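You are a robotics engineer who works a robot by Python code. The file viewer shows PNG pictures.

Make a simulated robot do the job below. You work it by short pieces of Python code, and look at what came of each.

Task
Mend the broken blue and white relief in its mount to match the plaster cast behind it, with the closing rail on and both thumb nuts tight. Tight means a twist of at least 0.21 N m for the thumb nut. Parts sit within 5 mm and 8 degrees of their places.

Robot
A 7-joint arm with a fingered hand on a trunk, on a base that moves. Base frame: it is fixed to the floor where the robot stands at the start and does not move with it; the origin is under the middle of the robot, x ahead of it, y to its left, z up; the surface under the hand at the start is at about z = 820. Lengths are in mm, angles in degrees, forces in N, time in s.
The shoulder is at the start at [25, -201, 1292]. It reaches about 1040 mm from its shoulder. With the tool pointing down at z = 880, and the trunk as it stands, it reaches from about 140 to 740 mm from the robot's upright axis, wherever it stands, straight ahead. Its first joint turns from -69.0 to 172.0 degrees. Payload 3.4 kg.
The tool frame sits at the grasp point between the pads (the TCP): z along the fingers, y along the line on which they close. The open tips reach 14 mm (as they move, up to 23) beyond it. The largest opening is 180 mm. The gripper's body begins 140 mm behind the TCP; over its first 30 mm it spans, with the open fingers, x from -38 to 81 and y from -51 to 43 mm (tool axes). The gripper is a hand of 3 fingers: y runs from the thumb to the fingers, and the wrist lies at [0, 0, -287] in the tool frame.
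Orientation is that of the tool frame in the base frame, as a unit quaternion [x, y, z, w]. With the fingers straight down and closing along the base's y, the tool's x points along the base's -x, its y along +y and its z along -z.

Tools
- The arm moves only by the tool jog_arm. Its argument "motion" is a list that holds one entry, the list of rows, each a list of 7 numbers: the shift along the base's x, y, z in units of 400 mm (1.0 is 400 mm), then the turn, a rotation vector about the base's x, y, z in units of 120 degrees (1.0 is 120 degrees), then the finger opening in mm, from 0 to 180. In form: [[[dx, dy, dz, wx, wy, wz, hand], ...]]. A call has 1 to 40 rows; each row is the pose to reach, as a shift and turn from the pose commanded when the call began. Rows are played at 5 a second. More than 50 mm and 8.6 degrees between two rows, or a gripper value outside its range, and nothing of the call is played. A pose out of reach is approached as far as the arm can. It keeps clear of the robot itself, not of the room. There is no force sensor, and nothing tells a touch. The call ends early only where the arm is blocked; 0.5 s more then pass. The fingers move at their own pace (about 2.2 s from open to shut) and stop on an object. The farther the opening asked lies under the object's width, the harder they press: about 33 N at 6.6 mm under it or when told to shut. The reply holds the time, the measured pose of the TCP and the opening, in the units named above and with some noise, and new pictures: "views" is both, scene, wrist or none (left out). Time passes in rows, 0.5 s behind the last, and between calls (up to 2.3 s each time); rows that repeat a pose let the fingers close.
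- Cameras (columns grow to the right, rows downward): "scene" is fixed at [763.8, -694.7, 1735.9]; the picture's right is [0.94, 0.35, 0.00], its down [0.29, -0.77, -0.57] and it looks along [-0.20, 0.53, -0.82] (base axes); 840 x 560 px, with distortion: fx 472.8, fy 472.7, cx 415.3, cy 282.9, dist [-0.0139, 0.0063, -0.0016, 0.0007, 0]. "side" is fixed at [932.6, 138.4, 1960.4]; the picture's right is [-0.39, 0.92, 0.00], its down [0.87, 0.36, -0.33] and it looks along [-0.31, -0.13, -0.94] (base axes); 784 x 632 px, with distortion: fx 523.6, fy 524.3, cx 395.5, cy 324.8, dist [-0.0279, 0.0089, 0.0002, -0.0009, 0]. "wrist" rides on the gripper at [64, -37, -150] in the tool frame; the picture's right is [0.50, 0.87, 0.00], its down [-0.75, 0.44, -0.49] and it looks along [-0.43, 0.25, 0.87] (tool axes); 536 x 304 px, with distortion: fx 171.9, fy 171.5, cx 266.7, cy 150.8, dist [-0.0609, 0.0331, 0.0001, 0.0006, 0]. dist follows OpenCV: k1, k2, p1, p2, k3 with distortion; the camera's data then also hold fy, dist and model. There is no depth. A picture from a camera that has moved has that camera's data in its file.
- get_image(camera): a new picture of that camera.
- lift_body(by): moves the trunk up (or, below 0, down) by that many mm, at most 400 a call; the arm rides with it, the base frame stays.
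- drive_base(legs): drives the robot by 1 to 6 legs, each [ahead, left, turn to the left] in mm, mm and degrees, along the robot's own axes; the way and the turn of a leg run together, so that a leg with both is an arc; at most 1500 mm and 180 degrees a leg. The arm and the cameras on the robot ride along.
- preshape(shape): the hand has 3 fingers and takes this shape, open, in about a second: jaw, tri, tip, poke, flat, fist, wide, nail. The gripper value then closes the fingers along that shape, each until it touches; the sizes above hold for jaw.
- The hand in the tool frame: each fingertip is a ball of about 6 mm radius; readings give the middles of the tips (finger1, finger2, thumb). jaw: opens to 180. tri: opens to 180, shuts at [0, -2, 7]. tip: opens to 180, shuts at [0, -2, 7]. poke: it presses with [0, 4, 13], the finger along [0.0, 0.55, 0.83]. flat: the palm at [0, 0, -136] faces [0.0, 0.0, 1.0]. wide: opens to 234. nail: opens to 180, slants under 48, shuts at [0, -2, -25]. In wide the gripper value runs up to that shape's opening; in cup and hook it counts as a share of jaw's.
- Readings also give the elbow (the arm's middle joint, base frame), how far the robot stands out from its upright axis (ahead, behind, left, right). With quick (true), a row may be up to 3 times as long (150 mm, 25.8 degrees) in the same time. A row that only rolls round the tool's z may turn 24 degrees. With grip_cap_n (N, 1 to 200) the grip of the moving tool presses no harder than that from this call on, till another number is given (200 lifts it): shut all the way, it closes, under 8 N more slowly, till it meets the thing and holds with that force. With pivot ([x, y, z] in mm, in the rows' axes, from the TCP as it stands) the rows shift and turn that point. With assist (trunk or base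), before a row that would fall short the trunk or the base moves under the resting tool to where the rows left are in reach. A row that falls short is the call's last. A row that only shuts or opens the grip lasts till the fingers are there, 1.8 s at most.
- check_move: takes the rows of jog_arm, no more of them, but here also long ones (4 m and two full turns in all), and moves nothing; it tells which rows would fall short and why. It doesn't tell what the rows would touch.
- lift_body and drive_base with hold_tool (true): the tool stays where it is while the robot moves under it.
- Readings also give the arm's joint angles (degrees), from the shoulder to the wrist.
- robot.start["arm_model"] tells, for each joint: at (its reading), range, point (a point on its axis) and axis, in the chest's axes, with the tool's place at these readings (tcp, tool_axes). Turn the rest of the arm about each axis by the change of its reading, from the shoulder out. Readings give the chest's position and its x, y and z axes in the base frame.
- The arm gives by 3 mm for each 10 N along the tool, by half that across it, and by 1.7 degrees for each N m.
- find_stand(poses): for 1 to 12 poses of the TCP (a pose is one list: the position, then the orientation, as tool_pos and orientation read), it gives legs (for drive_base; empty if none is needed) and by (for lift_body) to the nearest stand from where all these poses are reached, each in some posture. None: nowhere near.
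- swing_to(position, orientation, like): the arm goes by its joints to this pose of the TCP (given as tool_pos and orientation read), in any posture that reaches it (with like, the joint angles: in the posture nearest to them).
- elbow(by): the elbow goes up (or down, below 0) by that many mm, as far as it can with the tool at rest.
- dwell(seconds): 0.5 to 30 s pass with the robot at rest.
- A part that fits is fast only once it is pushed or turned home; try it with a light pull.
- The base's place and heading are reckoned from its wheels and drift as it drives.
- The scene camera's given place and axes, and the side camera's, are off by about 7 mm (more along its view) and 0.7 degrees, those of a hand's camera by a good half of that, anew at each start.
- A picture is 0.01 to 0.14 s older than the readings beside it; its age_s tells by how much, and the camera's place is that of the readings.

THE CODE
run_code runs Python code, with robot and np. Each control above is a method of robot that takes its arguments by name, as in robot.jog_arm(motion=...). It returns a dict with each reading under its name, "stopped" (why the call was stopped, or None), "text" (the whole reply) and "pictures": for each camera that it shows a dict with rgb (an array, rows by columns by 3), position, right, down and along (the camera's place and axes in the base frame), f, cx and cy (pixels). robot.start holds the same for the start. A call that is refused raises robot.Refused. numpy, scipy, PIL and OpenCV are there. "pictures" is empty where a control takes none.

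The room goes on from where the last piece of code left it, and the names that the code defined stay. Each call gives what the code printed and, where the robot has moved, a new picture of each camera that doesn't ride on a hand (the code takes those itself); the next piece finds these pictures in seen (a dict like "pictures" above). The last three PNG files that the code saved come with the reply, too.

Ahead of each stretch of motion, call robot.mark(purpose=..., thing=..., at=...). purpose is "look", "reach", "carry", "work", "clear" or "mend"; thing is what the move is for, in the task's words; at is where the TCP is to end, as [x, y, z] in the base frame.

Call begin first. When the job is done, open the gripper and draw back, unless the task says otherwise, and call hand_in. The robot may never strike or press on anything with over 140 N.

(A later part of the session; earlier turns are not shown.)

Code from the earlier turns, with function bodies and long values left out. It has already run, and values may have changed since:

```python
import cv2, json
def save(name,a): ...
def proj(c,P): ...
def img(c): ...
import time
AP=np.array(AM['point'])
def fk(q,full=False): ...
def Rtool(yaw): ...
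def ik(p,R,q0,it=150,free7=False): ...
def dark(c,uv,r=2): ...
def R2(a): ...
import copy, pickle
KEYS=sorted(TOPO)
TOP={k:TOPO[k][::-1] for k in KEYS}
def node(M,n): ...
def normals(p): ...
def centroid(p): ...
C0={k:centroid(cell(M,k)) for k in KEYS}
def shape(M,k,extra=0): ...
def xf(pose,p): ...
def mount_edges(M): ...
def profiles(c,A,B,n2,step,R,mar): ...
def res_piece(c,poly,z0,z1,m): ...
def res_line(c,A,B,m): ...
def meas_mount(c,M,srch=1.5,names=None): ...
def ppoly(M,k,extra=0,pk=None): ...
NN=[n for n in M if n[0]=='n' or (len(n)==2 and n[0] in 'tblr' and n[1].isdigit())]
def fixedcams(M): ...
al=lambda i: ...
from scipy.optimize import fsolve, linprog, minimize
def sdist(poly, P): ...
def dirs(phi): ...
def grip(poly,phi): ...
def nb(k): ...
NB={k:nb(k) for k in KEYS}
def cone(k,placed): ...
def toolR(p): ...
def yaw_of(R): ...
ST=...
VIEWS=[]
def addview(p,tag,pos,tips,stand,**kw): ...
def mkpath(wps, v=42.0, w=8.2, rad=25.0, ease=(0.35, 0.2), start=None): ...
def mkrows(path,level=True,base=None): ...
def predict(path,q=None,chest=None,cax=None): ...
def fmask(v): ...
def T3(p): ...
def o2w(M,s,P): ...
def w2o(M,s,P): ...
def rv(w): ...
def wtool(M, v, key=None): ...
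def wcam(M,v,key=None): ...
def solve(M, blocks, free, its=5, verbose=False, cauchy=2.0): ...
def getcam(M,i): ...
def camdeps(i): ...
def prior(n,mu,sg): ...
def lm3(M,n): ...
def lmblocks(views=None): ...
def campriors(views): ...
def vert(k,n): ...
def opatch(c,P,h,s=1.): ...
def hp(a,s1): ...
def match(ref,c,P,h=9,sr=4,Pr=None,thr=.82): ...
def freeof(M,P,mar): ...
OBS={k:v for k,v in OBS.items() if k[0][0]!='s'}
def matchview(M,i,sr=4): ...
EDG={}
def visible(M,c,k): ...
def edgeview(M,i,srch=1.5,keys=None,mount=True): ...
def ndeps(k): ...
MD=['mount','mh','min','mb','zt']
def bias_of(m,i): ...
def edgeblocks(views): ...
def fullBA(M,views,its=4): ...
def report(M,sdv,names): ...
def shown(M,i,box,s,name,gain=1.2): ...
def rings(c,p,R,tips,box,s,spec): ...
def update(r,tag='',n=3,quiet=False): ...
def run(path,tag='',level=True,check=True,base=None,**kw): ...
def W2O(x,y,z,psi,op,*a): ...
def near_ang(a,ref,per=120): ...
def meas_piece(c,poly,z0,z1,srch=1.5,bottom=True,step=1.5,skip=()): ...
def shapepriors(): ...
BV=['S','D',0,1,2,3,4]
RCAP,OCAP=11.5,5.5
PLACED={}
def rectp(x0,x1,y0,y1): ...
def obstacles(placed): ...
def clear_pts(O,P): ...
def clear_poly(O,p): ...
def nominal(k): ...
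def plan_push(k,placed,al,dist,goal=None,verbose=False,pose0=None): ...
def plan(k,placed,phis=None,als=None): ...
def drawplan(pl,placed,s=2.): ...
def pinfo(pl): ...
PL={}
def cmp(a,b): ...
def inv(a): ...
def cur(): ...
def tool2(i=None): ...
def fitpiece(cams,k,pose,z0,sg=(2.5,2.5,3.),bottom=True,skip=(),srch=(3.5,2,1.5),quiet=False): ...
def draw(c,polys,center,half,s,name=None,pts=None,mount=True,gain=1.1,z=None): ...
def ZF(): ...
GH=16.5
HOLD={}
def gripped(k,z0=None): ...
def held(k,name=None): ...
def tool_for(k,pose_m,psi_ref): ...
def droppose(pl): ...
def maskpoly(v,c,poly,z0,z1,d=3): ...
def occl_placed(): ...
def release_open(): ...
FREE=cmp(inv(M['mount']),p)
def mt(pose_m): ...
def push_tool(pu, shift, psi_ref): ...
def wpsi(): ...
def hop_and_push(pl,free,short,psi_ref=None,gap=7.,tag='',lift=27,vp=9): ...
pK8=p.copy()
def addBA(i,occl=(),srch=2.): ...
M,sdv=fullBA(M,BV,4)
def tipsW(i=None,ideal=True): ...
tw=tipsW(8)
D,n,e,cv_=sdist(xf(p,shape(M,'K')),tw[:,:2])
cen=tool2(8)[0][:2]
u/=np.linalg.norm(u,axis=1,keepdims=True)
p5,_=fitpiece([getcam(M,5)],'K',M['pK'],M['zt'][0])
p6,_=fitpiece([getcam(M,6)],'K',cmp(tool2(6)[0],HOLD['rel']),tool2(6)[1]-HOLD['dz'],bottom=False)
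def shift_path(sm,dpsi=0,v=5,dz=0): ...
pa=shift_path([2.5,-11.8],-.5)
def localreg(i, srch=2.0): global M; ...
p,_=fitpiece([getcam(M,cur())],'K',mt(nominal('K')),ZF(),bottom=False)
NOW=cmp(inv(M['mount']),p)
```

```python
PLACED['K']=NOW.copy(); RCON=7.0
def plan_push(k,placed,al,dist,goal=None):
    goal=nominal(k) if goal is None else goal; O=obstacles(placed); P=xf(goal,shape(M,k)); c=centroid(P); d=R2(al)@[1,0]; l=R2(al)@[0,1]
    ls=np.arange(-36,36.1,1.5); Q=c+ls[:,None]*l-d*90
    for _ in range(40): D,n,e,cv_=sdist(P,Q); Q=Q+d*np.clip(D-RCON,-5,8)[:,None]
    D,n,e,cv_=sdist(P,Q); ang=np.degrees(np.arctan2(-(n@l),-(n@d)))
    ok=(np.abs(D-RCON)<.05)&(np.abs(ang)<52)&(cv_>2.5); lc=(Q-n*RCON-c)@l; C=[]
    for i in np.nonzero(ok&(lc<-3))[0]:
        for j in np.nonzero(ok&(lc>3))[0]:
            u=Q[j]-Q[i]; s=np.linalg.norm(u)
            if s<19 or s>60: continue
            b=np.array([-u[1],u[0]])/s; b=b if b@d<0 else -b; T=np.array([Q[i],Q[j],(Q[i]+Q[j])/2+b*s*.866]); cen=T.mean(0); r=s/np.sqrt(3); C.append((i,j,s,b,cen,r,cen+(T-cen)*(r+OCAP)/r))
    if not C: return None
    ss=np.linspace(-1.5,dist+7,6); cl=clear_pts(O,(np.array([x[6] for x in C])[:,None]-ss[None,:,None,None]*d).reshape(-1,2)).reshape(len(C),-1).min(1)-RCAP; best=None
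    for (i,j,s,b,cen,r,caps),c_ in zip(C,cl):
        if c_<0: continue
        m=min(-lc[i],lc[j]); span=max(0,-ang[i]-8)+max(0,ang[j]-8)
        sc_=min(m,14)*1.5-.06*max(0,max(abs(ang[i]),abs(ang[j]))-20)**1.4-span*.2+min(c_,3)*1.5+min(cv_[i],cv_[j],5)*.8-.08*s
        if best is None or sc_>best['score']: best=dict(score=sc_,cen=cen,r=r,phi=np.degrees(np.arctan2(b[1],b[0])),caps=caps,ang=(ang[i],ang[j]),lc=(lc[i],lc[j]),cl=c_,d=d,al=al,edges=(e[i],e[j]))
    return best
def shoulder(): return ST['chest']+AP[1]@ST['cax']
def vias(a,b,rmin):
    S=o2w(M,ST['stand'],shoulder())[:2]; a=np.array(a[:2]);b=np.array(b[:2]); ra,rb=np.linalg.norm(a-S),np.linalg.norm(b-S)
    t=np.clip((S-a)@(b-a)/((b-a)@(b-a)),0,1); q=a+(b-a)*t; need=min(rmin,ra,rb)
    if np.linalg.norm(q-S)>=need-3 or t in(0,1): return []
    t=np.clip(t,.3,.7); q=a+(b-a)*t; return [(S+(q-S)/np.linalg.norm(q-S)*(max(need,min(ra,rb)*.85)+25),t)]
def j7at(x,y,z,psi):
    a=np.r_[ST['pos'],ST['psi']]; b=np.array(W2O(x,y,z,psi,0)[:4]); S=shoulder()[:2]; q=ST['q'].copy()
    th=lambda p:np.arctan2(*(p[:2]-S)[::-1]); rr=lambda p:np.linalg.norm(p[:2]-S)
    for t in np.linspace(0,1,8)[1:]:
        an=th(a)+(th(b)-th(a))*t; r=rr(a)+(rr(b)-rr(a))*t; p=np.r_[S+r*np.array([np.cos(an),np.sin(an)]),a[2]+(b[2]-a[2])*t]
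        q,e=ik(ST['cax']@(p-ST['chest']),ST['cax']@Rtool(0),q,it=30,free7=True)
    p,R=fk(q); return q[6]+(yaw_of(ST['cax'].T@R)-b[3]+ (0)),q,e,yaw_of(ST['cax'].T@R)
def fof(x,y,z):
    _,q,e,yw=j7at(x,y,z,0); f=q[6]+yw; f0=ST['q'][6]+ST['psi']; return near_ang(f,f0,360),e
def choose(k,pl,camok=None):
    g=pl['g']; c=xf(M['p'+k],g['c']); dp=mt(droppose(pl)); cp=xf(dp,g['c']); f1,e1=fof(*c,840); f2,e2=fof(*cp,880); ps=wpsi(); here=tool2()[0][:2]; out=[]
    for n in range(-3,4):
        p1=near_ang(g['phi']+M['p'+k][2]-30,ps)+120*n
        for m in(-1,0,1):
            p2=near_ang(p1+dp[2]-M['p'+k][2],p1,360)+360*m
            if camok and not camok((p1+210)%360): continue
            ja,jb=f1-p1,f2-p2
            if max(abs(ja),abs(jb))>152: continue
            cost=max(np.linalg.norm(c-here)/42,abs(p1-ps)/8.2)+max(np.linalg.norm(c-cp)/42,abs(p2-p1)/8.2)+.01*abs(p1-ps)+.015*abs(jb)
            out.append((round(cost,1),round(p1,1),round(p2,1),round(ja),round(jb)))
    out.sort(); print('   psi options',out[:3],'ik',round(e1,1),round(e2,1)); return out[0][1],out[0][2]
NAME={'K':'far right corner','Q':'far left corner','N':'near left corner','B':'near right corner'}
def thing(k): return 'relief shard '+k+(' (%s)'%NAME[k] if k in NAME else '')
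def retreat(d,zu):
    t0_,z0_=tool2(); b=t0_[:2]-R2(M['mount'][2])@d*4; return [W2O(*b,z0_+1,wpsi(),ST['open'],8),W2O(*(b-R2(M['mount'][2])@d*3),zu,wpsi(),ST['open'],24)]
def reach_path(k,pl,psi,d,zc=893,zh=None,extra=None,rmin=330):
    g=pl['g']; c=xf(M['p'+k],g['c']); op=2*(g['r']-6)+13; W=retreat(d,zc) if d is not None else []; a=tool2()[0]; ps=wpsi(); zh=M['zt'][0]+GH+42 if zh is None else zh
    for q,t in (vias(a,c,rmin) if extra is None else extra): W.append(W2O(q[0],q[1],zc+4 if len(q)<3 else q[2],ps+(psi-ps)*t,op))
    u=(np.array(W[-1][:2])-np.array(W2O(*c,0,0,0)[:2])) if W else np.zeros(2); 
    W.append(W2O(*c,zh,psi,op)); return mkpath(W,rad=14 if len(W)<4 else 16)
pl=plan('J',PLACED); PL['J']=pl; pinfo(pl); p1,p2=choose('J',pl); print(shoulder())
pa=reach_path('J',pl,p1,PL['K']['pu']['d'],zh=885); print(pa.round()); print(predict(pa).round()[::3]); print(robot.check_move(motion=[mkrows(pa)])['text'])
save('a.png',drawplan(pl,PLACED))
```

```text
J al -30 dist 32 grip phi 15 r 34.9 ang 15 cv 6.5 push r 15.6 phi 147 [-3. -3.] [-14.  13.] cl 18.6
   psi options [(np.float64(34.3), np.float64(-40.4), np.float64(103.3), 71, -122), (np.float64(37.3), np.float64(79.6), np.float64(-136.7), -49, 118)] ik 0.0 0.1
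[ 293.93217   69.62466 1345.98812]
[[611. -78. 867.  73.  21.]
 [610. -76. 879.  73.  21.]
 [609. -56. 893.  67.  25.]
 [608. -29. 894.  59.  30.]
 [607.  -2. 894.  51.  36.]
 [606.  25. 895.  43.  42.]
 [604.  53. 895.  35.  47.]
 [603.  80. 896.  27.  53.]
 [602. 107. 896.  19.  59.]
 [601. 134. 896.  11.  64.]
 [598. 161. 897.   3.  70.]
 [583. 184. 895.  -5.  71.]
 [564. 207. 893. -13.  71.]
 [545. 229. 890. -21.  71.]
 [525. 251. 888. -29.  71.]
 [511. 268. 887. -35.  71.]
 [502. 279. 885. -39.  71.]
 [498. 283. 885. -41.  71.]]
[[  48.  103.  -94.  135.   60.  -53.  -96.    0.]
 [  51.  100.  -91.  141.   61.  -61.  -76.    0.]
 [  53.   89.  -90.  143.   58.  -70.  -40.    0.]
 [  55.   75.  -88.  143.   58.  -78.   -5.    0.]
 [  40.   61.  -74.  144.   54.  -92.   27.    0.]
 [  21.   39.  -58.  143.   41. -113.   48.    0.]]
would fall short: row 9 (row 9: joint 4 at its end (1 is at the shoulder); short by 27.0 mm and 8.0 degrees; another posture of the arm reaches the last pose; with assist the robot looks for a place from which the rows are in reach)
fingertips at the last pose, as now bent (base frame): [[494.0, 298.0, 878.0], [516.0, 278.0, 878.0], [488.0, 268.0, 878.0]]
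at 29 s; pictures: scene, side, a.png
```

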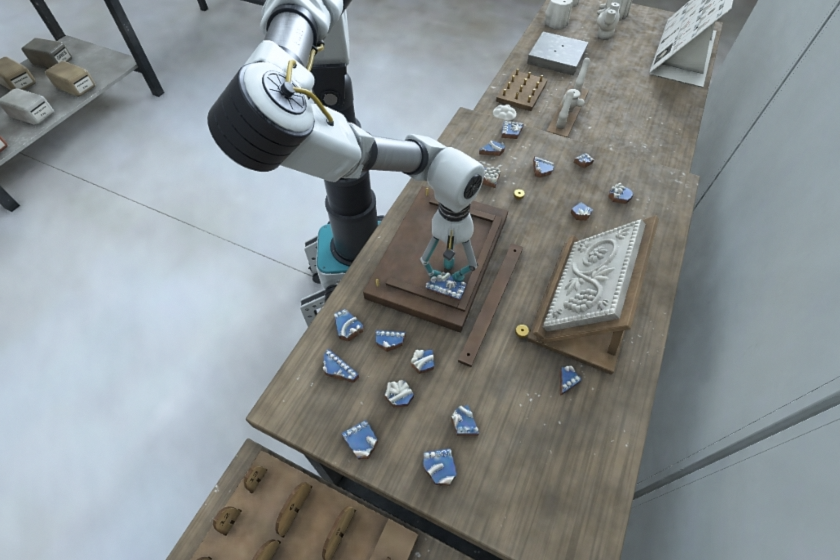

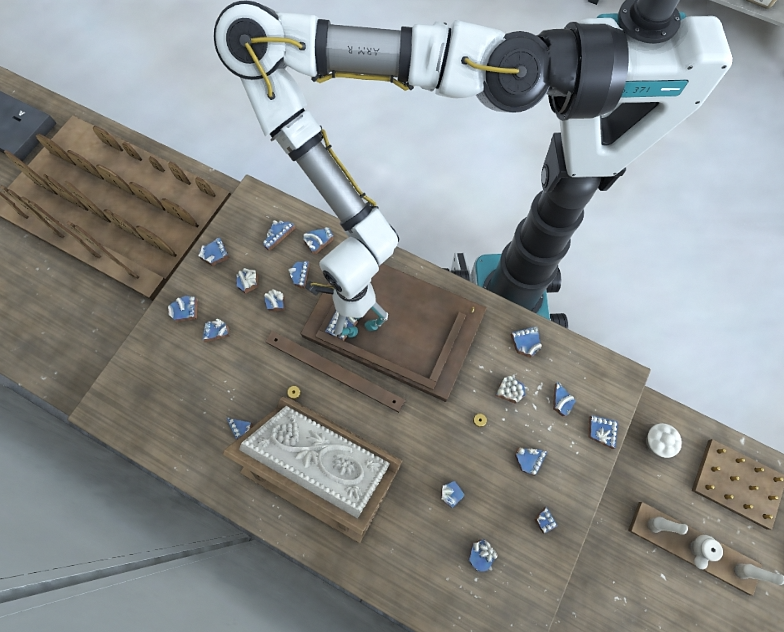

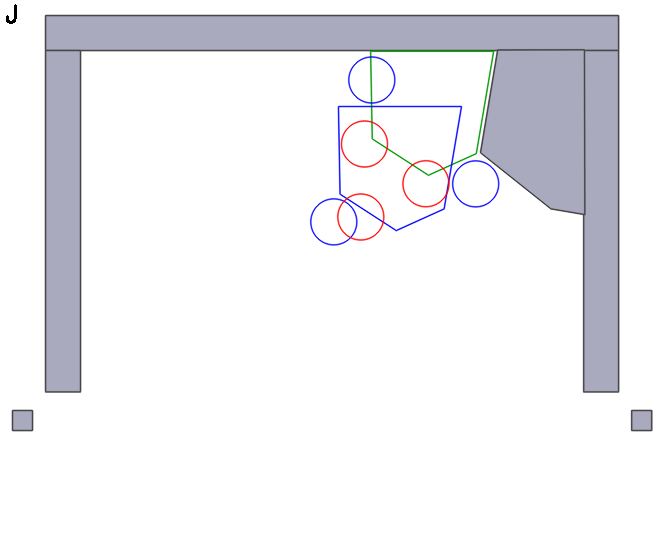

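```python
robot.mark(purpose='clear',thing=thing('K'),at=[605.,-72.,893.])
v=run(mkpath(retreat(PL['K']['pu']['d'],893),rad=4),'off K',level=False)
robot.mark(purpose='reach',thing=thing('J'),at=[498.,283.,837.])
r=robot.lift_body(by=88,hold_tool=True); v=update(r,'trunk up'); print(r['trunk travel left (down, up)'],ST['chest'],ST['cax'][2])
pa=reach_path('J',pl,p1,None,zh=880); print(predict(pa).round()[::3]); print(robot.check_move(motion=[mkrows(pa)])['text'])
```

```text
[10 off K] t=30.4 [611.2 -75.1 892.7] psi 72.69 tilt [-0.21  0.25] w 21.3 q [51, 106, -91, 139, 64, -57, -97] chest 1341.7 tips [[14.8, 7.3, 7.2], [-14.8, 9.0, 7.0], [-0.1, -17.5, 7.2]]  
   rows 4 err [ 1.3 -1.1 -0.3] -0.06
[11 trunk up] t=32.3 [611.4 -75.7 893.5] psi 72.64 tilt [-0.34  0.32] w 21.3 q [44, 96, -97, 130, 53, -48, -90] chest 1429.3 tips [[14.8, 7.3, 7.2], [-14.8, 9.0, 7.0], [-0.1, -17.5, 7.2]]  
[-537.0, 5.0] [ 195.4  236.8 1429.3] [ 0.0029 -0.0053  1.    ]
[[ 44.  95. -97. 130.  53. -49. -87.   0.]
 [ 45.  88. -96. 133.  49. -57. -56.   0.]
 [ 46.  77. -94. 134.  48. -66. -24.   0.]
 [ 46.  65. -91. 133.  48. -75.   7.   0.]
 [ 41.  54. -89. 134.  42. -83.  40.   0.]
 [ 37.  45. -88. 133.  39. -90.  62.   0.]]
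every row is in reach
fingertips at the last pose, as now bent (base frame): [[491.0, 299.0, 872.0], [515.0, 280.0, 872.0], [486.0, 270.0, 873.0]]
at 32 s; pictures: scene, side
```

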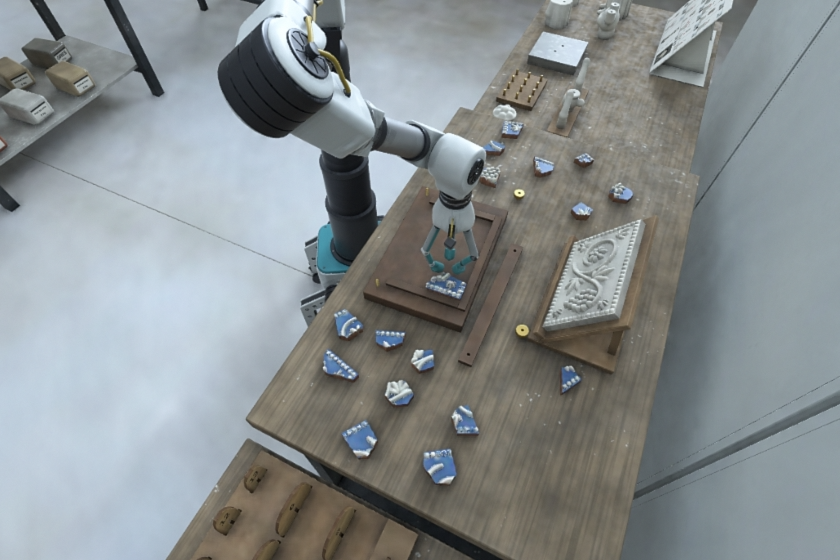

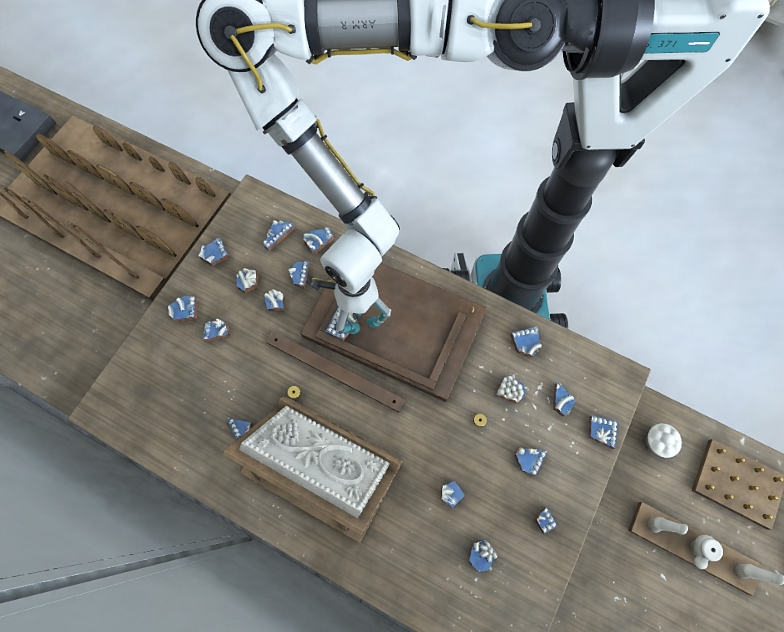

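```python
def refine_pick(k):
    global M
    i=cur(); n=addBA(i,occl_placed(),2.); old=M['p'+k].copy(); vs=[j for j in BV if k in EDG[j]['p'] and j!=i]
    B=lmblocks([i])+edgeblocks([i])+[b for b in edgeblocks(vs) if 'p'+k in b[0]]+[prior('v%d'%i,np.zeros(6),[.5]*3+[.07]*3),prior('p'+k,old,[2,2,3])]
    M,s=solve(M,B,['v%d'%i,'p'+k],4); print('   pick view',n,'v',M['v%d'%i].round(2),'shard moved',(M['p'+k]-old).round(2),'sd',s['p'+k].round(2))
def corr():
    # offset between where the camera fit puts the tool and where its reading does
    return M['v%d'%cur()][:3]*.6
def pick(k,pl,cap=10,hz=GH):
    g=grip(shape(M,k),pl['g']['phi']); c=xf(M['p'+k],g['c'])-corr()[:2]; psi=near_ang(g['phi']+M['p'+k][2]-30,wpsi()); z=M['zt'][0]+hz-corr()[2]; op=ST['open']
    pa=mkpath([W2O(*c,z+24,psi,op,20),W2O(*c,z,psi,op,11)],rad=4); pa=np.vstack([pa,pa[-1],np.r_[pa[-1][:4],max(0,2*(g['r']-6)-18)]])
    v=run(pa,k+' gripped',grip_cap_n=cap); p=gripped(k); print('   r pred %.1f, tips'%g['r'],np.linalg.norm(ST['tips'][:,:2],axis=1).round(1),'dz %.1f'%HOLD['dz'])
    return draw(getcam(M,cur()),[(xf(p,shape(M,k)),M['zt'][0]+M['th'][0],(255,0,0))],np.r_[p[:2],M['zt'][0]],(85,70),4)
v=run(pa,'over J'); refine_pick('J'); t1=draw(getcam(M,cur()),[(ppoly(M,'J')[0],ppoly(M,'J')[2],(255,0,0))],np.r_[M['pJ'][:2],820],(85,70),4)
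t2=pick('J',pl); save('a.png',np.hstack([t1,t2]))
```

```text
[12 over J] t=36.3 [496.7 283.6 880.4] psi -40.51 tilt [-0.44 -0.37] w 69.0 q [39, 44, -90, 134, 39, -90, 65] chest 1428.0 tips [[35.9, 20.3, 7.2], [-35.4, 21.2, 6.9], [0.4, -41.2, 8.5]]  
   rows 17 err [-1.4  0.6  0.4] 0.17
   pick view (25, (49, 94)) v [-1.36  0.67  0.72 -0.08 -0.07 -0.23] shard moved [-0.46 -0.2   0.45] sd [0.52 0.32 0.56]
[13 J gripped] t=39.1 [499.6 282.8 836.4] psi -40.56 tilt [-0.02 -0.12] w 55.5 q [36, 43, -92, 127, 35, -85, 64] chest 1429.6 tips [[28.4, 16.8, 6.8], [-29.5, 16.9, 6.8], [0.2, -32.4, 7.5]]  
   rows 8 err [1.1 0.4 0.4] -0.3
   fit J n [[5, 2, 17, 0, 0]] d [ 2.27 -0.68 -1.82] sd [0.47 0.33 0.79]
   r pred 34.9, tips [33.  34.  32.4] dz 16.5
at 39 s; pictures: scene, side, a.png
```

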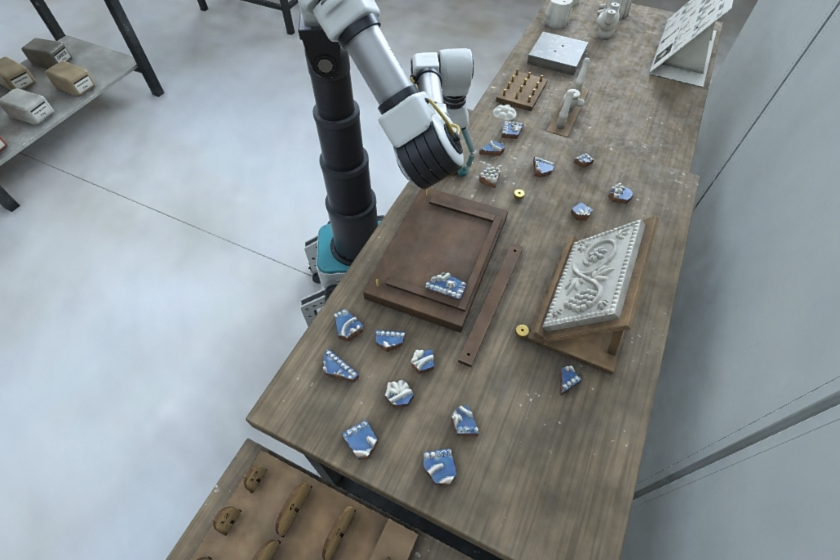

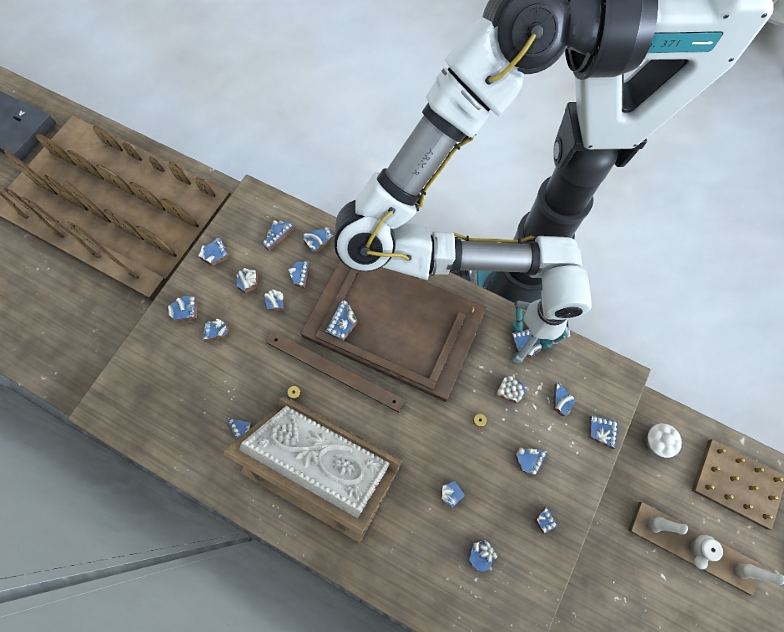

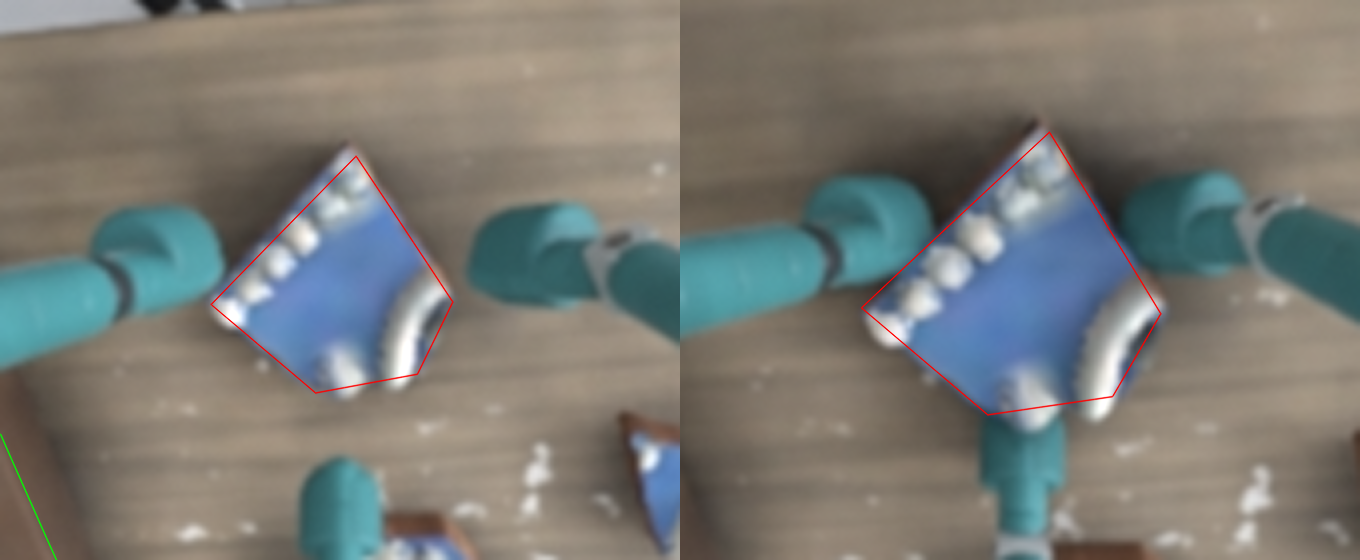

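```python
EDGES=[(k,o,TOP[k][i],TOP[k][(i+1)%len(TOP[k])]) for k in KEYS for i,o in enumerate(NB[k]) if len(o)==1 and k<o]
def vres(m):
    r=[]
    for a,b,n1,n2 in EDGES:
        sa,sb=m['sd'+a],m['sd'+b]; u=(sb-sa)/np.linalg.norm(sb-sa)
        r+=[(node(m,n)-(sa+sb)/2)@u for n in(n1,n2)]
    return np.array(r)
m=dict(M)
for k in KEYS: m['sd'+k]=C0[k].copy()
m,s=solve(m,[(['sd'+k for k in KEYS],vres,False)],['sd'+k for k in KEYS],15); r=vres(m); print('voronoi rms',np.sqrt((r**2).mean()).round(2),np.abs(r).max().round(2)); print(r.round(1)); print({k:m['sd'+k].round() for k in KEYS})
print({n:sdv[n].round(1) for n in NN})
print(addBA(12,occl_placed(),3.)); shown(M,12,(130,50,400,230),5,'a.png',1.);
```

```text
voronoi rms 0.68 2.65
[ 0.   0.4  0.8  0.1  0.1 -0.4  0.5  1.  -2.7  1.2  1.7 -1.6  0.5  0.4  0.2  0.1  0.2  0.2  0.5 -0.4 -0.   0.4  0.5  0.4  0.  -0.4 -0.3  0.5  0.2  0.2  0.9 -1.3 -0.2  0.9 -0.   0.8  0.1  0.1 -0.3
  0.3  0.1  0.2  0.4 -0.3 -0.1  0.2  0.  -0.1  0.2  0.3 -0.1  0.2  0.4 -0.6 -0.4 -0.1  0.   0.2 -0.2  0.2 -0.1  0.4 -0.5 -1.1 -0.9 -0.6 -0.2 -0.1 -0.9 -0.5 -0.9  2.1 -0.4  0.5  0.8 -1. ]
{'A': array([ -32., -119.]), 'B': array([-120., -236.]), 'C': array([-93., -42.]), 'D': array([ -74., -143.]), 'E': array([-151., -144.]), 'F': array([-117., -124.]), 'G': array([-138.,  -84.]), 'H': array([-52., -28.]), 'I': array([-17., -50.]), 'J': array([ -31., -169.]), 'K': array([ -42., -233.]), 'L': array([ -88., -196.]), 'M': array([-38., -71.]), 'N': array([-142.,  -29.]), 'O': array([-140., -195.]), 'P': array([-115., -167.]), 'Q': array([-22., -19.]), 'R': array([-84., -92.])}
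{'n1': array([2.1, 1.5]), 'n2': array([1.3, 1.1]), 'n4': array([0.9, 0.6]), 'n5': array([0.9, 1. ]), 'n6': array([0.8, 0.5]), 'n7': array([1.1, 0.9]), 'n8': array([1.4, 0.7]), 'n9': array([1.4, 1.1]), 'n10': array([2.1, 0.8]), 'n11': array([0.6, 0.9]), 'n12': array([0.9, 0.7]), 'n13': array([0.9, 0.9]), 'n14': array([0.8, 0.7]), 'n15': array([1. , 1.1]), 'n16': array([0.8, 0.6]), 'n17': array([0.7, 0.5]), 'n18': array([1.1, 1.3]), 'n19': array([0.7, 0.4]), 'n20': array([1. , 0.9]), 'n21': array([1.2, 1.6]), 'n22': array([0.8, 0.9]), 't1': array([1.5]), 't2': array([1.3]), 't3': array([0.7]), 't4': array([0.7]), 't5': array([0.8]), 'r1': array([2.4]), 'b1': array([1.]), 'b2': array([0.9]), 'b3': array([1.1]), 'b4': array([0.5]), 'l1': array([0.8]), 'l2': array([1.]), 'l3': array([1.3])}
(27, (45, 98))
at 39 s; pictures: a.png
```

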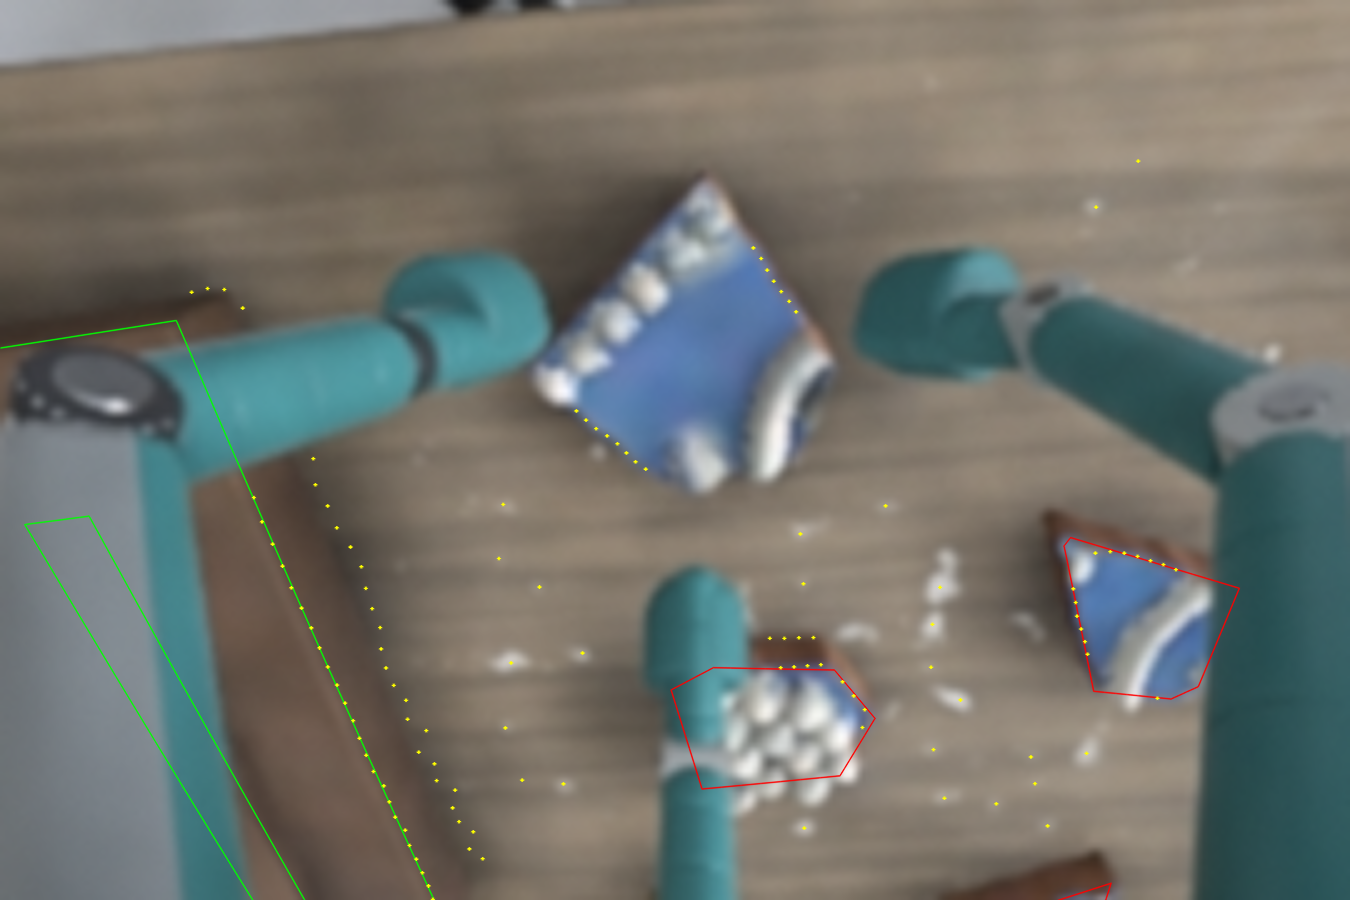

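```python
_mp=meas_piece
BORD={k:[i for i,o in enumerate(NB[k]) if len(o)>1] for k in KEYS}
def meas_piece(c,poly,z0,z1,srch=1.5,bottom=True,step=1.5,skip=(),border=()):
    m=_mp(c,poly,z0,z1,srch,bottom,step,skip)
    if 'stand' not in c or not len(border): return m
    if (np.r_[poly.mean(0),z1]-c['position'])@c['along']>260: return m
    I=img(c); mk=np.zeros(I.shape[:2],np.uint8); cv2.fillPoly(mk,[np.int32(np.clip(proj(c,np.c_[poly,np.full(len(poly),z1)]),-2000,2000))],1)
    px=I[(mk>0)&(c['mask']==0)]; px=px[px[:,2]-px[:,0]>60]
    if len(px)<12: return m
    ref=np.median(px[:,2]); N=normals(poly); out=[]
    for i in border:
        if i in skip: continue
        r=profiles(c,np.r_[poly[i],z1],np.r_[poly[(i+1)%len(poly)],z1],N[i],step,2.5+srch+.5,3)
        if r is None: continue
        t,P,uv,nn,s,pr,ok=r; d=P-c['position']; lean=np.degrees(np.arctan2(d[:,:2]@N[i],-d[:,2])); have=set(np.round(m[(m[:,0]==i)&(m[:,1]==1),2],4))
        for j in np.nonzero(ok&(lean<28))[0]:
            if round(t[j],4) in have: continue
            y=pr[j][:,2]; ob=y[s>s[-1]-1.2].mean(); lev=(ob+ref)/2
            if ob>ref-45: continue
            q=np.nonzero(y>lev)[0]
            if len(q)==0 or q[-1]>=len(s)-8: continue
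            q=q[-1]; s1=s[q]+.25*(y[q]-lev)/(y[q]-y[q+1]); ob=np.interp(s1+2.7,s,y); lev=(ob+ref)/2; q=np.nonzero(y>lev)[0][-1]
            if q>=len(s)-2: continue
            s1=s[q]+.25*(y[q]-lev)/(y[q]-y[q+1])-.15
            if abs(s1)>srch or np.interp(s1-1,s,pr[j][:,2]-pr[j][:,0])<18: continue
            out.append((i,1,t[j],*(uv[j]+s1*nn[j]),*nn[j],.5))
    return np.vstack([m,np.array(out).reshape(-1,8)])
def edgeview(M,i,srch=1.5,keys=None,mount=True):
    c=getcam(M,i); E={'p':{},'m':{}}
    for k in (keys if keys is not None else KEYS if isinstance(i,str) else [k for k in KEYS if k not in VIEWS[i].get('gone',())]):
        if visible(M,c,k):
            m=meas_piece(c,*ppoly(M,k),srch=srch,step=1.5 if isinstance(i,str) else 2.5,border=BORD[k])
            if len(m): E['p'][k]=m
    if mount:
        mm=meas_mount(c,M,srch); ME=mount_edges(M)
        for nm,m in mm.items():
            if nm[-1]=='b' and not isinstance(i,str): m[:,5]*=.4
            A,B=ME[nm][:2]; d=A+(B-A)*m[:,:1]-c['position']; m=m[-d[:,2]/np.linalg.norm(d,axis=1)>.5]
            if len(m)>1: E['m'][nm]=m
    EDG[i]=E; return sum(len(m) for m in E['p'].values()),sum(len(m) for m in E['m'].values())
def fitpiece(cams,k,pose,z0,sg=(2.5,2.5,3.),bottom=True,skip=(),srch=(3.5,2,1.5),quiet=False):
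    sh=shape(M,k); z1=z0+M['th'][0]; p0=np.array(pose,float); m={'p':p0.copy()}; sd_=np.array(sg,float)
    for s in srch:
        ms=[meas_piece(c,xf(m['p'],sh),z0,z1,srch=s if 'stand' in c else min(s,1.5),bottom=bottom,step=1.5,skip=skip,border=BORD[k]) for c in cams]
        B=[(['p'],(lambda mm,c=c,e=e:(res_piece(c,xf(mm['p'],sh),z0,z1,e)+M['bias'][2]*e[:,1])*e[:,7]/.5),True) for c,e in zip(cams,ms) if len(e)]
        m,sv=solve(m,B+[prior('p',p0,sg)],['p'],6); sd_=sv['p']
    if not quiet: print('   fit',k,'n',[np.bincount(e[:,0].astype(int),minlength=len(sh)).tolist() for e in ms],'d',(m['p']-p0).round(2),'sd',sd_.round(2))
    ST['ms']=ms; return m['p'],sd_
for k in KEYS: M['sd'+k]=m['sd'+k]
SD=['sd'+k for k in KEYS]
def vblocks():
    B=[]
    for a,b,n1,n2 in EDGES:
        def f(m,a=a,b=b,n1=n1,n2=n2):
            sa,sb=m['sd'+a],m['sd'+b]; u=(sb-sa)/np.linalg.norm(sb-sa); return np.array([(node(m,n)-(sa+sb)/2)@u for n in(n1,n2)])/.15
        B.append((['sd'+a,'sd'+b,'size']+[('n%d'%n if not isinstance(n,str) else n) for n in(n1,n2)],f,False))
    return B
# extra shape views: shards seen in the hand or loose in the mount, each with a pose of its own
XV={}
def addshape(i,k,pose,z0):
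    c=getcam(M,i); e=meas_piece(c,xf(pose,shape(M,k)),z0,z0+M['th'][0],srch=2,bottom=False,step=2.5,border=BORD[k]); t,z=tool2(i)
    if len(e)>10: XV[i,k]=(c,e,z0,np.array(pose)); M['x%d%s'%(i,k)]=np.array(pose)
def xblocks():
    B=[]
    for (i,k),(c,e,z0,p0) in XV.items():
        n='x%d%s'%(i,k); B+=[([n,'bias']+ndeps(k),(lambda m,c=c,e=e,z0=z0,n=n,k=k,z1=z0+M['th'][0]:(res_piece(c,xf(m[n],shape(m,k)),z0,z1,e)+m['bias'][2]*e[:,1])*e[:,7]/.45),True),prior(n,p0,[3,3,4])]
    return B
SV=[.6]*3+[.08]*3
def fullBA(M,views,its=4,verbose=True):
    free=['S','D','W','zt','th','hz','bias','size','gap']+MD+NN+SD+['p'+k for k in KEYS]+[n for n in M if n[0] in 'Lx']+['v%d'%i for i in views if not isinstance(i,str)]+[n for n in M if n[:2]=='st' and n[2:].isdigit() and n!='st0']
    return solve(M,lmblocks(views)+edgeblocks(views)+campriors(views)+shapepriors()+vblocks()+xblocks(),free,its,verbose)
def remeasure(srch=1.5):
    for i in BV:
        if isinstance(i,str): edgeview(M,i,1.5)
        else: addBA(i,VIEWS[i].get('occl',()),srch)
t0=time.time(); old=copy.deepcopy(M); addshape(9,'K',mt(PLACED['K']),ZF())
for rep in range(2): remeasure(3 if rep==0 else 1.5); M,sdv=fullBA(M,BV,3)
report(M,sdv,['W','st1','v6','v8','v12','th','bias','size','gap','mount','mh','min','pJ']); print({n:(M[n]-old[n]).round(1) for n in NN}); print({n:sdv[n].round(1) for n in NN}); print(time.time()-t0)
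p=gripped('J'); draw(getcam(M,cur()),[(xf(p,shape(M,'J')),M['zt'][0]+M['th'][0],(255,0,0))],np.r_[p[:2],M['zt'][0]],(85,70),6,'a.png',pts=ST['ms'][0][:,3:5]);
```

```text
0 4193 0.85 3.91
1 4193 0.579 0.523
2 4193 0.577 0.244
0 4152 0.523 0.638
1 4152 0.518 0.135
2 4152 0.518 0.066
W [-2.39 -2.17 -2.43  0.   -0.05 -0.5 ] +- [0.51 0.57 0.46 0.04 0.04 0.08]
st1 [-0.26 -3.92  0.26] +- [0.75 0.71 0.08]
v6 [ 0.76 -1.19 -0.57 -0.04 -0.04  0.07] +- [0.33 0.3  0.24 0.05 0.06 0.04]
v8 [-0.03  0.66  0.3  -0.06  0.1   0.07] +- [0.46 0.49 0.26 0.05 0.07 0.04]
v12 [-0.77  0.51  0.29 -0.01 -0.06 -0.18] +- [0.29 0.29 0.28 0.06 0.06 0.04]
th [16.19] +- [0.09]
bias [ 0.08 -0.01  0.08] +- [0.04 0.04 0.05]
size [168.9 250.8] +- [0.64 0.74]
gap [0.37] +- [0.1]
mount [668.21 105.33  -1.72] +- [0.7  0.65 0.08]
mh [28.91  8.49] +- [0.15 0.14]
min [170.7  251.59  17.39] +- [0.3  0.29 0.07]
pJ [ 494.64  278.84 -143.34] +- [0.93 0.87 0.57]
{'n1': array([ 2. , -0.5]), 'n2': array([-0.2, -0.5]), 'n4': array([-0.2, -0.1]), 'n5': array([-0. , -0.4]), 'n6': array([ 0.1, -0.2]), 'n7': array([ 0.1, -0.2]), 'n8': array([0.1, 0.1]), 'n9': array([-1.3, -0.4]), 'n10': array([-2.4,  0.3]), 'n11': array([-1. , -1.2]), 'n12': array([2.9, 0.7]), 'n13': array([-0.3,  1.1]), 'n14': array([0.3, 0.8]), 'n15': array([-0.6,  1.5]), 'n16': array([-0.3, -0.1]), 'n17': array([-0.2, -0.1]), 'n18': array([0.2, 0.4]), 'n19': array([ 0. , -0.1]), 'n20': array([-0.1, -0. ]), 'n21': array([0.5, 0.6]), 'n22': array([-0.7,  1.2]), 't1': array([0.5]), 't2': array([-0.1]), 't3': array([-0.4]), 't4': array([-0.8]), 't5': array([-0.7]), 'r1': array([3.5]), 'b1': array([-0.1]), 'b2': array([-0.8]), 'b3': array([0.3]), 'b4': array([-0.1]), 'l1': array([0.2]), 'l2': array([0.4]), 'l3': array([0.1])}
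{'n1': array([1. , 1.1]), 'n2': array([0.7, 0.5]), 'n4': array([0.6, 0.4]), 'n5': array([0.6, 0.6]), 'n6': array([0.6, 0.5]), 'n7': array([0.5, 0.7]), 'n8': array([0.7, 0.6]), 'n9': array([0.6, 0.8]), 'n10': array([0.7, 0.7]), 'n11': array([0.5, 0.8]), 'n12': array([0.7, 0.8]), 'n13': array([0.6, 0.8]), 'n14': array([0.7, 0.6]), 'n15': array([0.9, 0.8]), 'n16': array([0.7, 0.5]), 'n17': array([0.6, 0.5]), 'n18': array([0.7, 0.7]), 'n19': array([0.6, 0.4]), 'n20': array([0.6, 0.7]), 'n21': array([0.8, 0.8]), 'n22': array([0.6, 0.6]), 't1': array([1.]), 't2': array([0.9]), 't3': array([0.6]), 't4': array([0.6]), 't5': array([0.7]), 'r1': array([0.6]), 'b1': array([0.9]), 'b2': array([0.8]), 'b3': array([0.6]), 'b4': array([0.4]), 'l1': array([0.7]), 'l2': array([0.9]), 'l3': array([1.])}
41.80999755859375
   fit J n [[5, 17, 18, 0, 0]] d [ 2.89  0.1  -1.53] sd [0.23 0.2  0.68]
at 39 s; pictures: a.png
```

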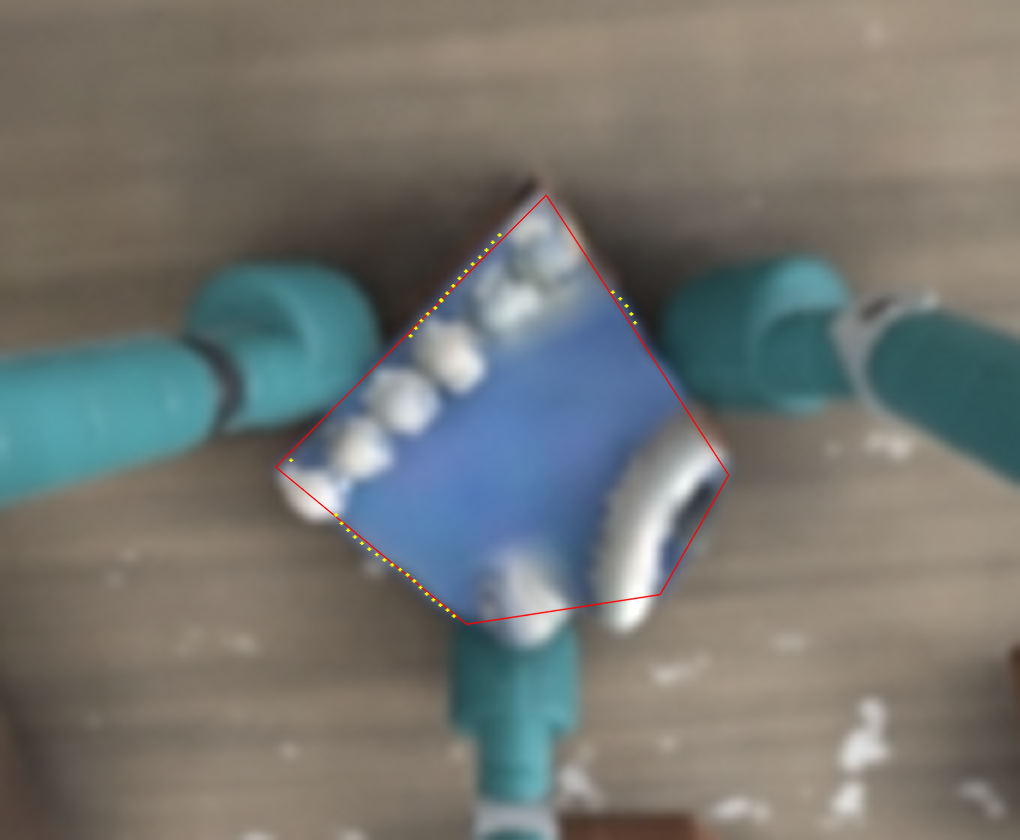

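```python
def seat(k,d,placed=None):
    placed=PLACED if placed is None else placed; g=nominal(k); P=xf(g,shape(M,k)); N=normals(P); A=[];b=[]; L,W,t=M['min']
    for i,o in enumerate(NB[k]):
        mid=(P[i]+P[(i+1)%len(P)])/2
        if o in('far','left','right'): gap={'far':-mid[0],'left':-mid[1],'right':mid[1]+W}[o]+.3
        elif o in placed:
            Q=xf(placed[o],shape(M,o)); j=NB[o].index(k); gap=(mid-Q[j])@normals(Q)[j]+.2
        else: continue
        A.append(N[i]); b.append(gap)
    r=linprog(-d,A_ub=np.array(A),b_ub=np.array(b),bounds=[(-4,4)]*2); return g+np.r_[r.x,0] if r.success else g
def polys_placed(skip=None): return [(xf(mt(p),shape(M,j)),ZF()+M['th'][0],(255,160,0)) for j,p in PLACED.items() if j!=skip]
def tileview(k,pw,z,half=(100,85),s=4,pts=False):
    return draw(getcam(M,cur()),polys_placed(k)+[(xf(pw,shape(M,k)),z+M['th'][0],(255,0,0))],np.r_[pw[:2],z],half,s,pts=ST['ms'][0][:,3:5] if pts else None)
def reg(k=None,pw=None,z=None):
    VIEWS[cur()]['occl']=occl_placed()+([(xf(pw,shape(M,k)),z,z+24)] if k else []); localreg(cur(),2.5)
def carry_path(k,pl,p2,zc=902,extra=None,rmin=300,zh=897):
    t=tool_for(k,droppose(pl),p2); a,z0_=tool2(); ps=wpsi(); op=ST['open']; W=[W2O(*a[:2],min(zc-8,z0_+58),ps,op,22)]
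    for q,f in (vias(a,t,rmin) if extra is None else extra): W.append(W2O(q[0],q[1],zc+4 if len(q)<3 else q[2],ps+(t[2]-ps)*f,op))
    u=a[:2]-t[:2]
    if len(W)==1: q=a[:2]-u*.25; W.append(W2O(*q,zc+3,ps+(t[2]-ps)*.25,op))
    W.append(W2O(*t[:2],zh,t[2],op)); return mkpath(W,rad=28),t
def carry(k,pl,p2,**kw):
    pa,t=carry_path(k,pl,p2,**kw); robot.mark(purpose='carry',thing=thing(k)+' to the mount',at=[float(x) for x in W2O(t[0],t[1],ZF()+GH,0,0)[:3]])
    run(pa,k+' over mount'); t,z=tool2(); reg(k,cmp(t,HOLD['rel']),z-HOLD['dz']); p,z=held(k); return tileview(k,p,z)
def setdown(k,pl,dop=9):
    global FREE
    t=tool_for(k,droppose(pl),wpsi()); t[:2]-=corr()[:2]; z=ZF()+HOLD['dz']-.5-corr()[2]; op=ST['width']+dop; o=ST['open']
    pa=mkpath([W2O(*t[:2],z+9,t[2],o,16),W2O(*t[:2],z,t[2],o,6)],rad=4); pa=np.vstack([pa,np.r_[pa[-1][:4],op]]); run(pa,k+' set down')
    g=cmp(tool2()[0],HOLD['rel']); reg(k,g,ZF()); p,_=fitpiece([getcam(M,cur())],k,g,ZF(),bottom=False,sg=(1.5,1.5,2)); FREE=cmp(inv(M['mount']),p); FREE[2]=near_ang(FREE[2],0,360)
    print('   free-drop',(FREE-droppose(pl)).round(1)); return tileview(k,p,ZF())
pl=plan('J',PLACED,phis=[PL['J']['g']['phi']]); PL['J']=pl; pinfo(pl)
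t1=carry('J',pl,p2); t2=setdown('J',pl); save('a.png',np.hstack([t1,t2]))
```

```text
J al -31 dist 34 grip phi 15 r 35.0 ang 15 cv 6.9 push r 15.6 phi 146 [-4. -4.] [-14.  13.] cl 18.0
[14 J over mount] t=44.0 [606.1 -46.4 895.6] psi 102.43 tilt [-0.41 -0.02] w 55.5 q [47, 94, -100, 132, 50, -52, -115] chest 1430.4 tips [[28.1, 15.9, 6.8], [-31.4, 17.1, 6.6], [0.2, -32.4, 7.5]]  
   rows 22 err [ 0.2 -1.5 -1.4] -0.16
   reg (3, (101, 182)) [-1.3   1.33  1.1   0.05 -0.18 -0.  ]
   fit J n [[7, 20, 17, 0, 0]] d [ 0.54  0.19 -0.22] sd [0.24 0.12 0.59]
[15 J set down] t=46.3 [605.8 -44.5 865.8] psi 102.88 tilt [0.05 0.13] w 64.0 q [44, 90, -101, 128, 46, -49, -113] chest 1430.4 tips [[33.4, 18.6, 7.7], [-33.0, 19.4, 6.4], [0.8, -38.0, 7.1]]  
   rows 7 err [-0.4  1.4  1.6] 0.08
   reg (0, (45, 202)) [-1.22 -0.05 -1.52  0.11 -0.04  0.03]
   fit J n [[11, 31, 18, 0, 0]] d [-0.4  -0.35  1.49] sd [0.16 0.11 0.47]
   free-drop [-0.   0.2  1.6]
at 46 s; pictures: scene, side, a.png
```

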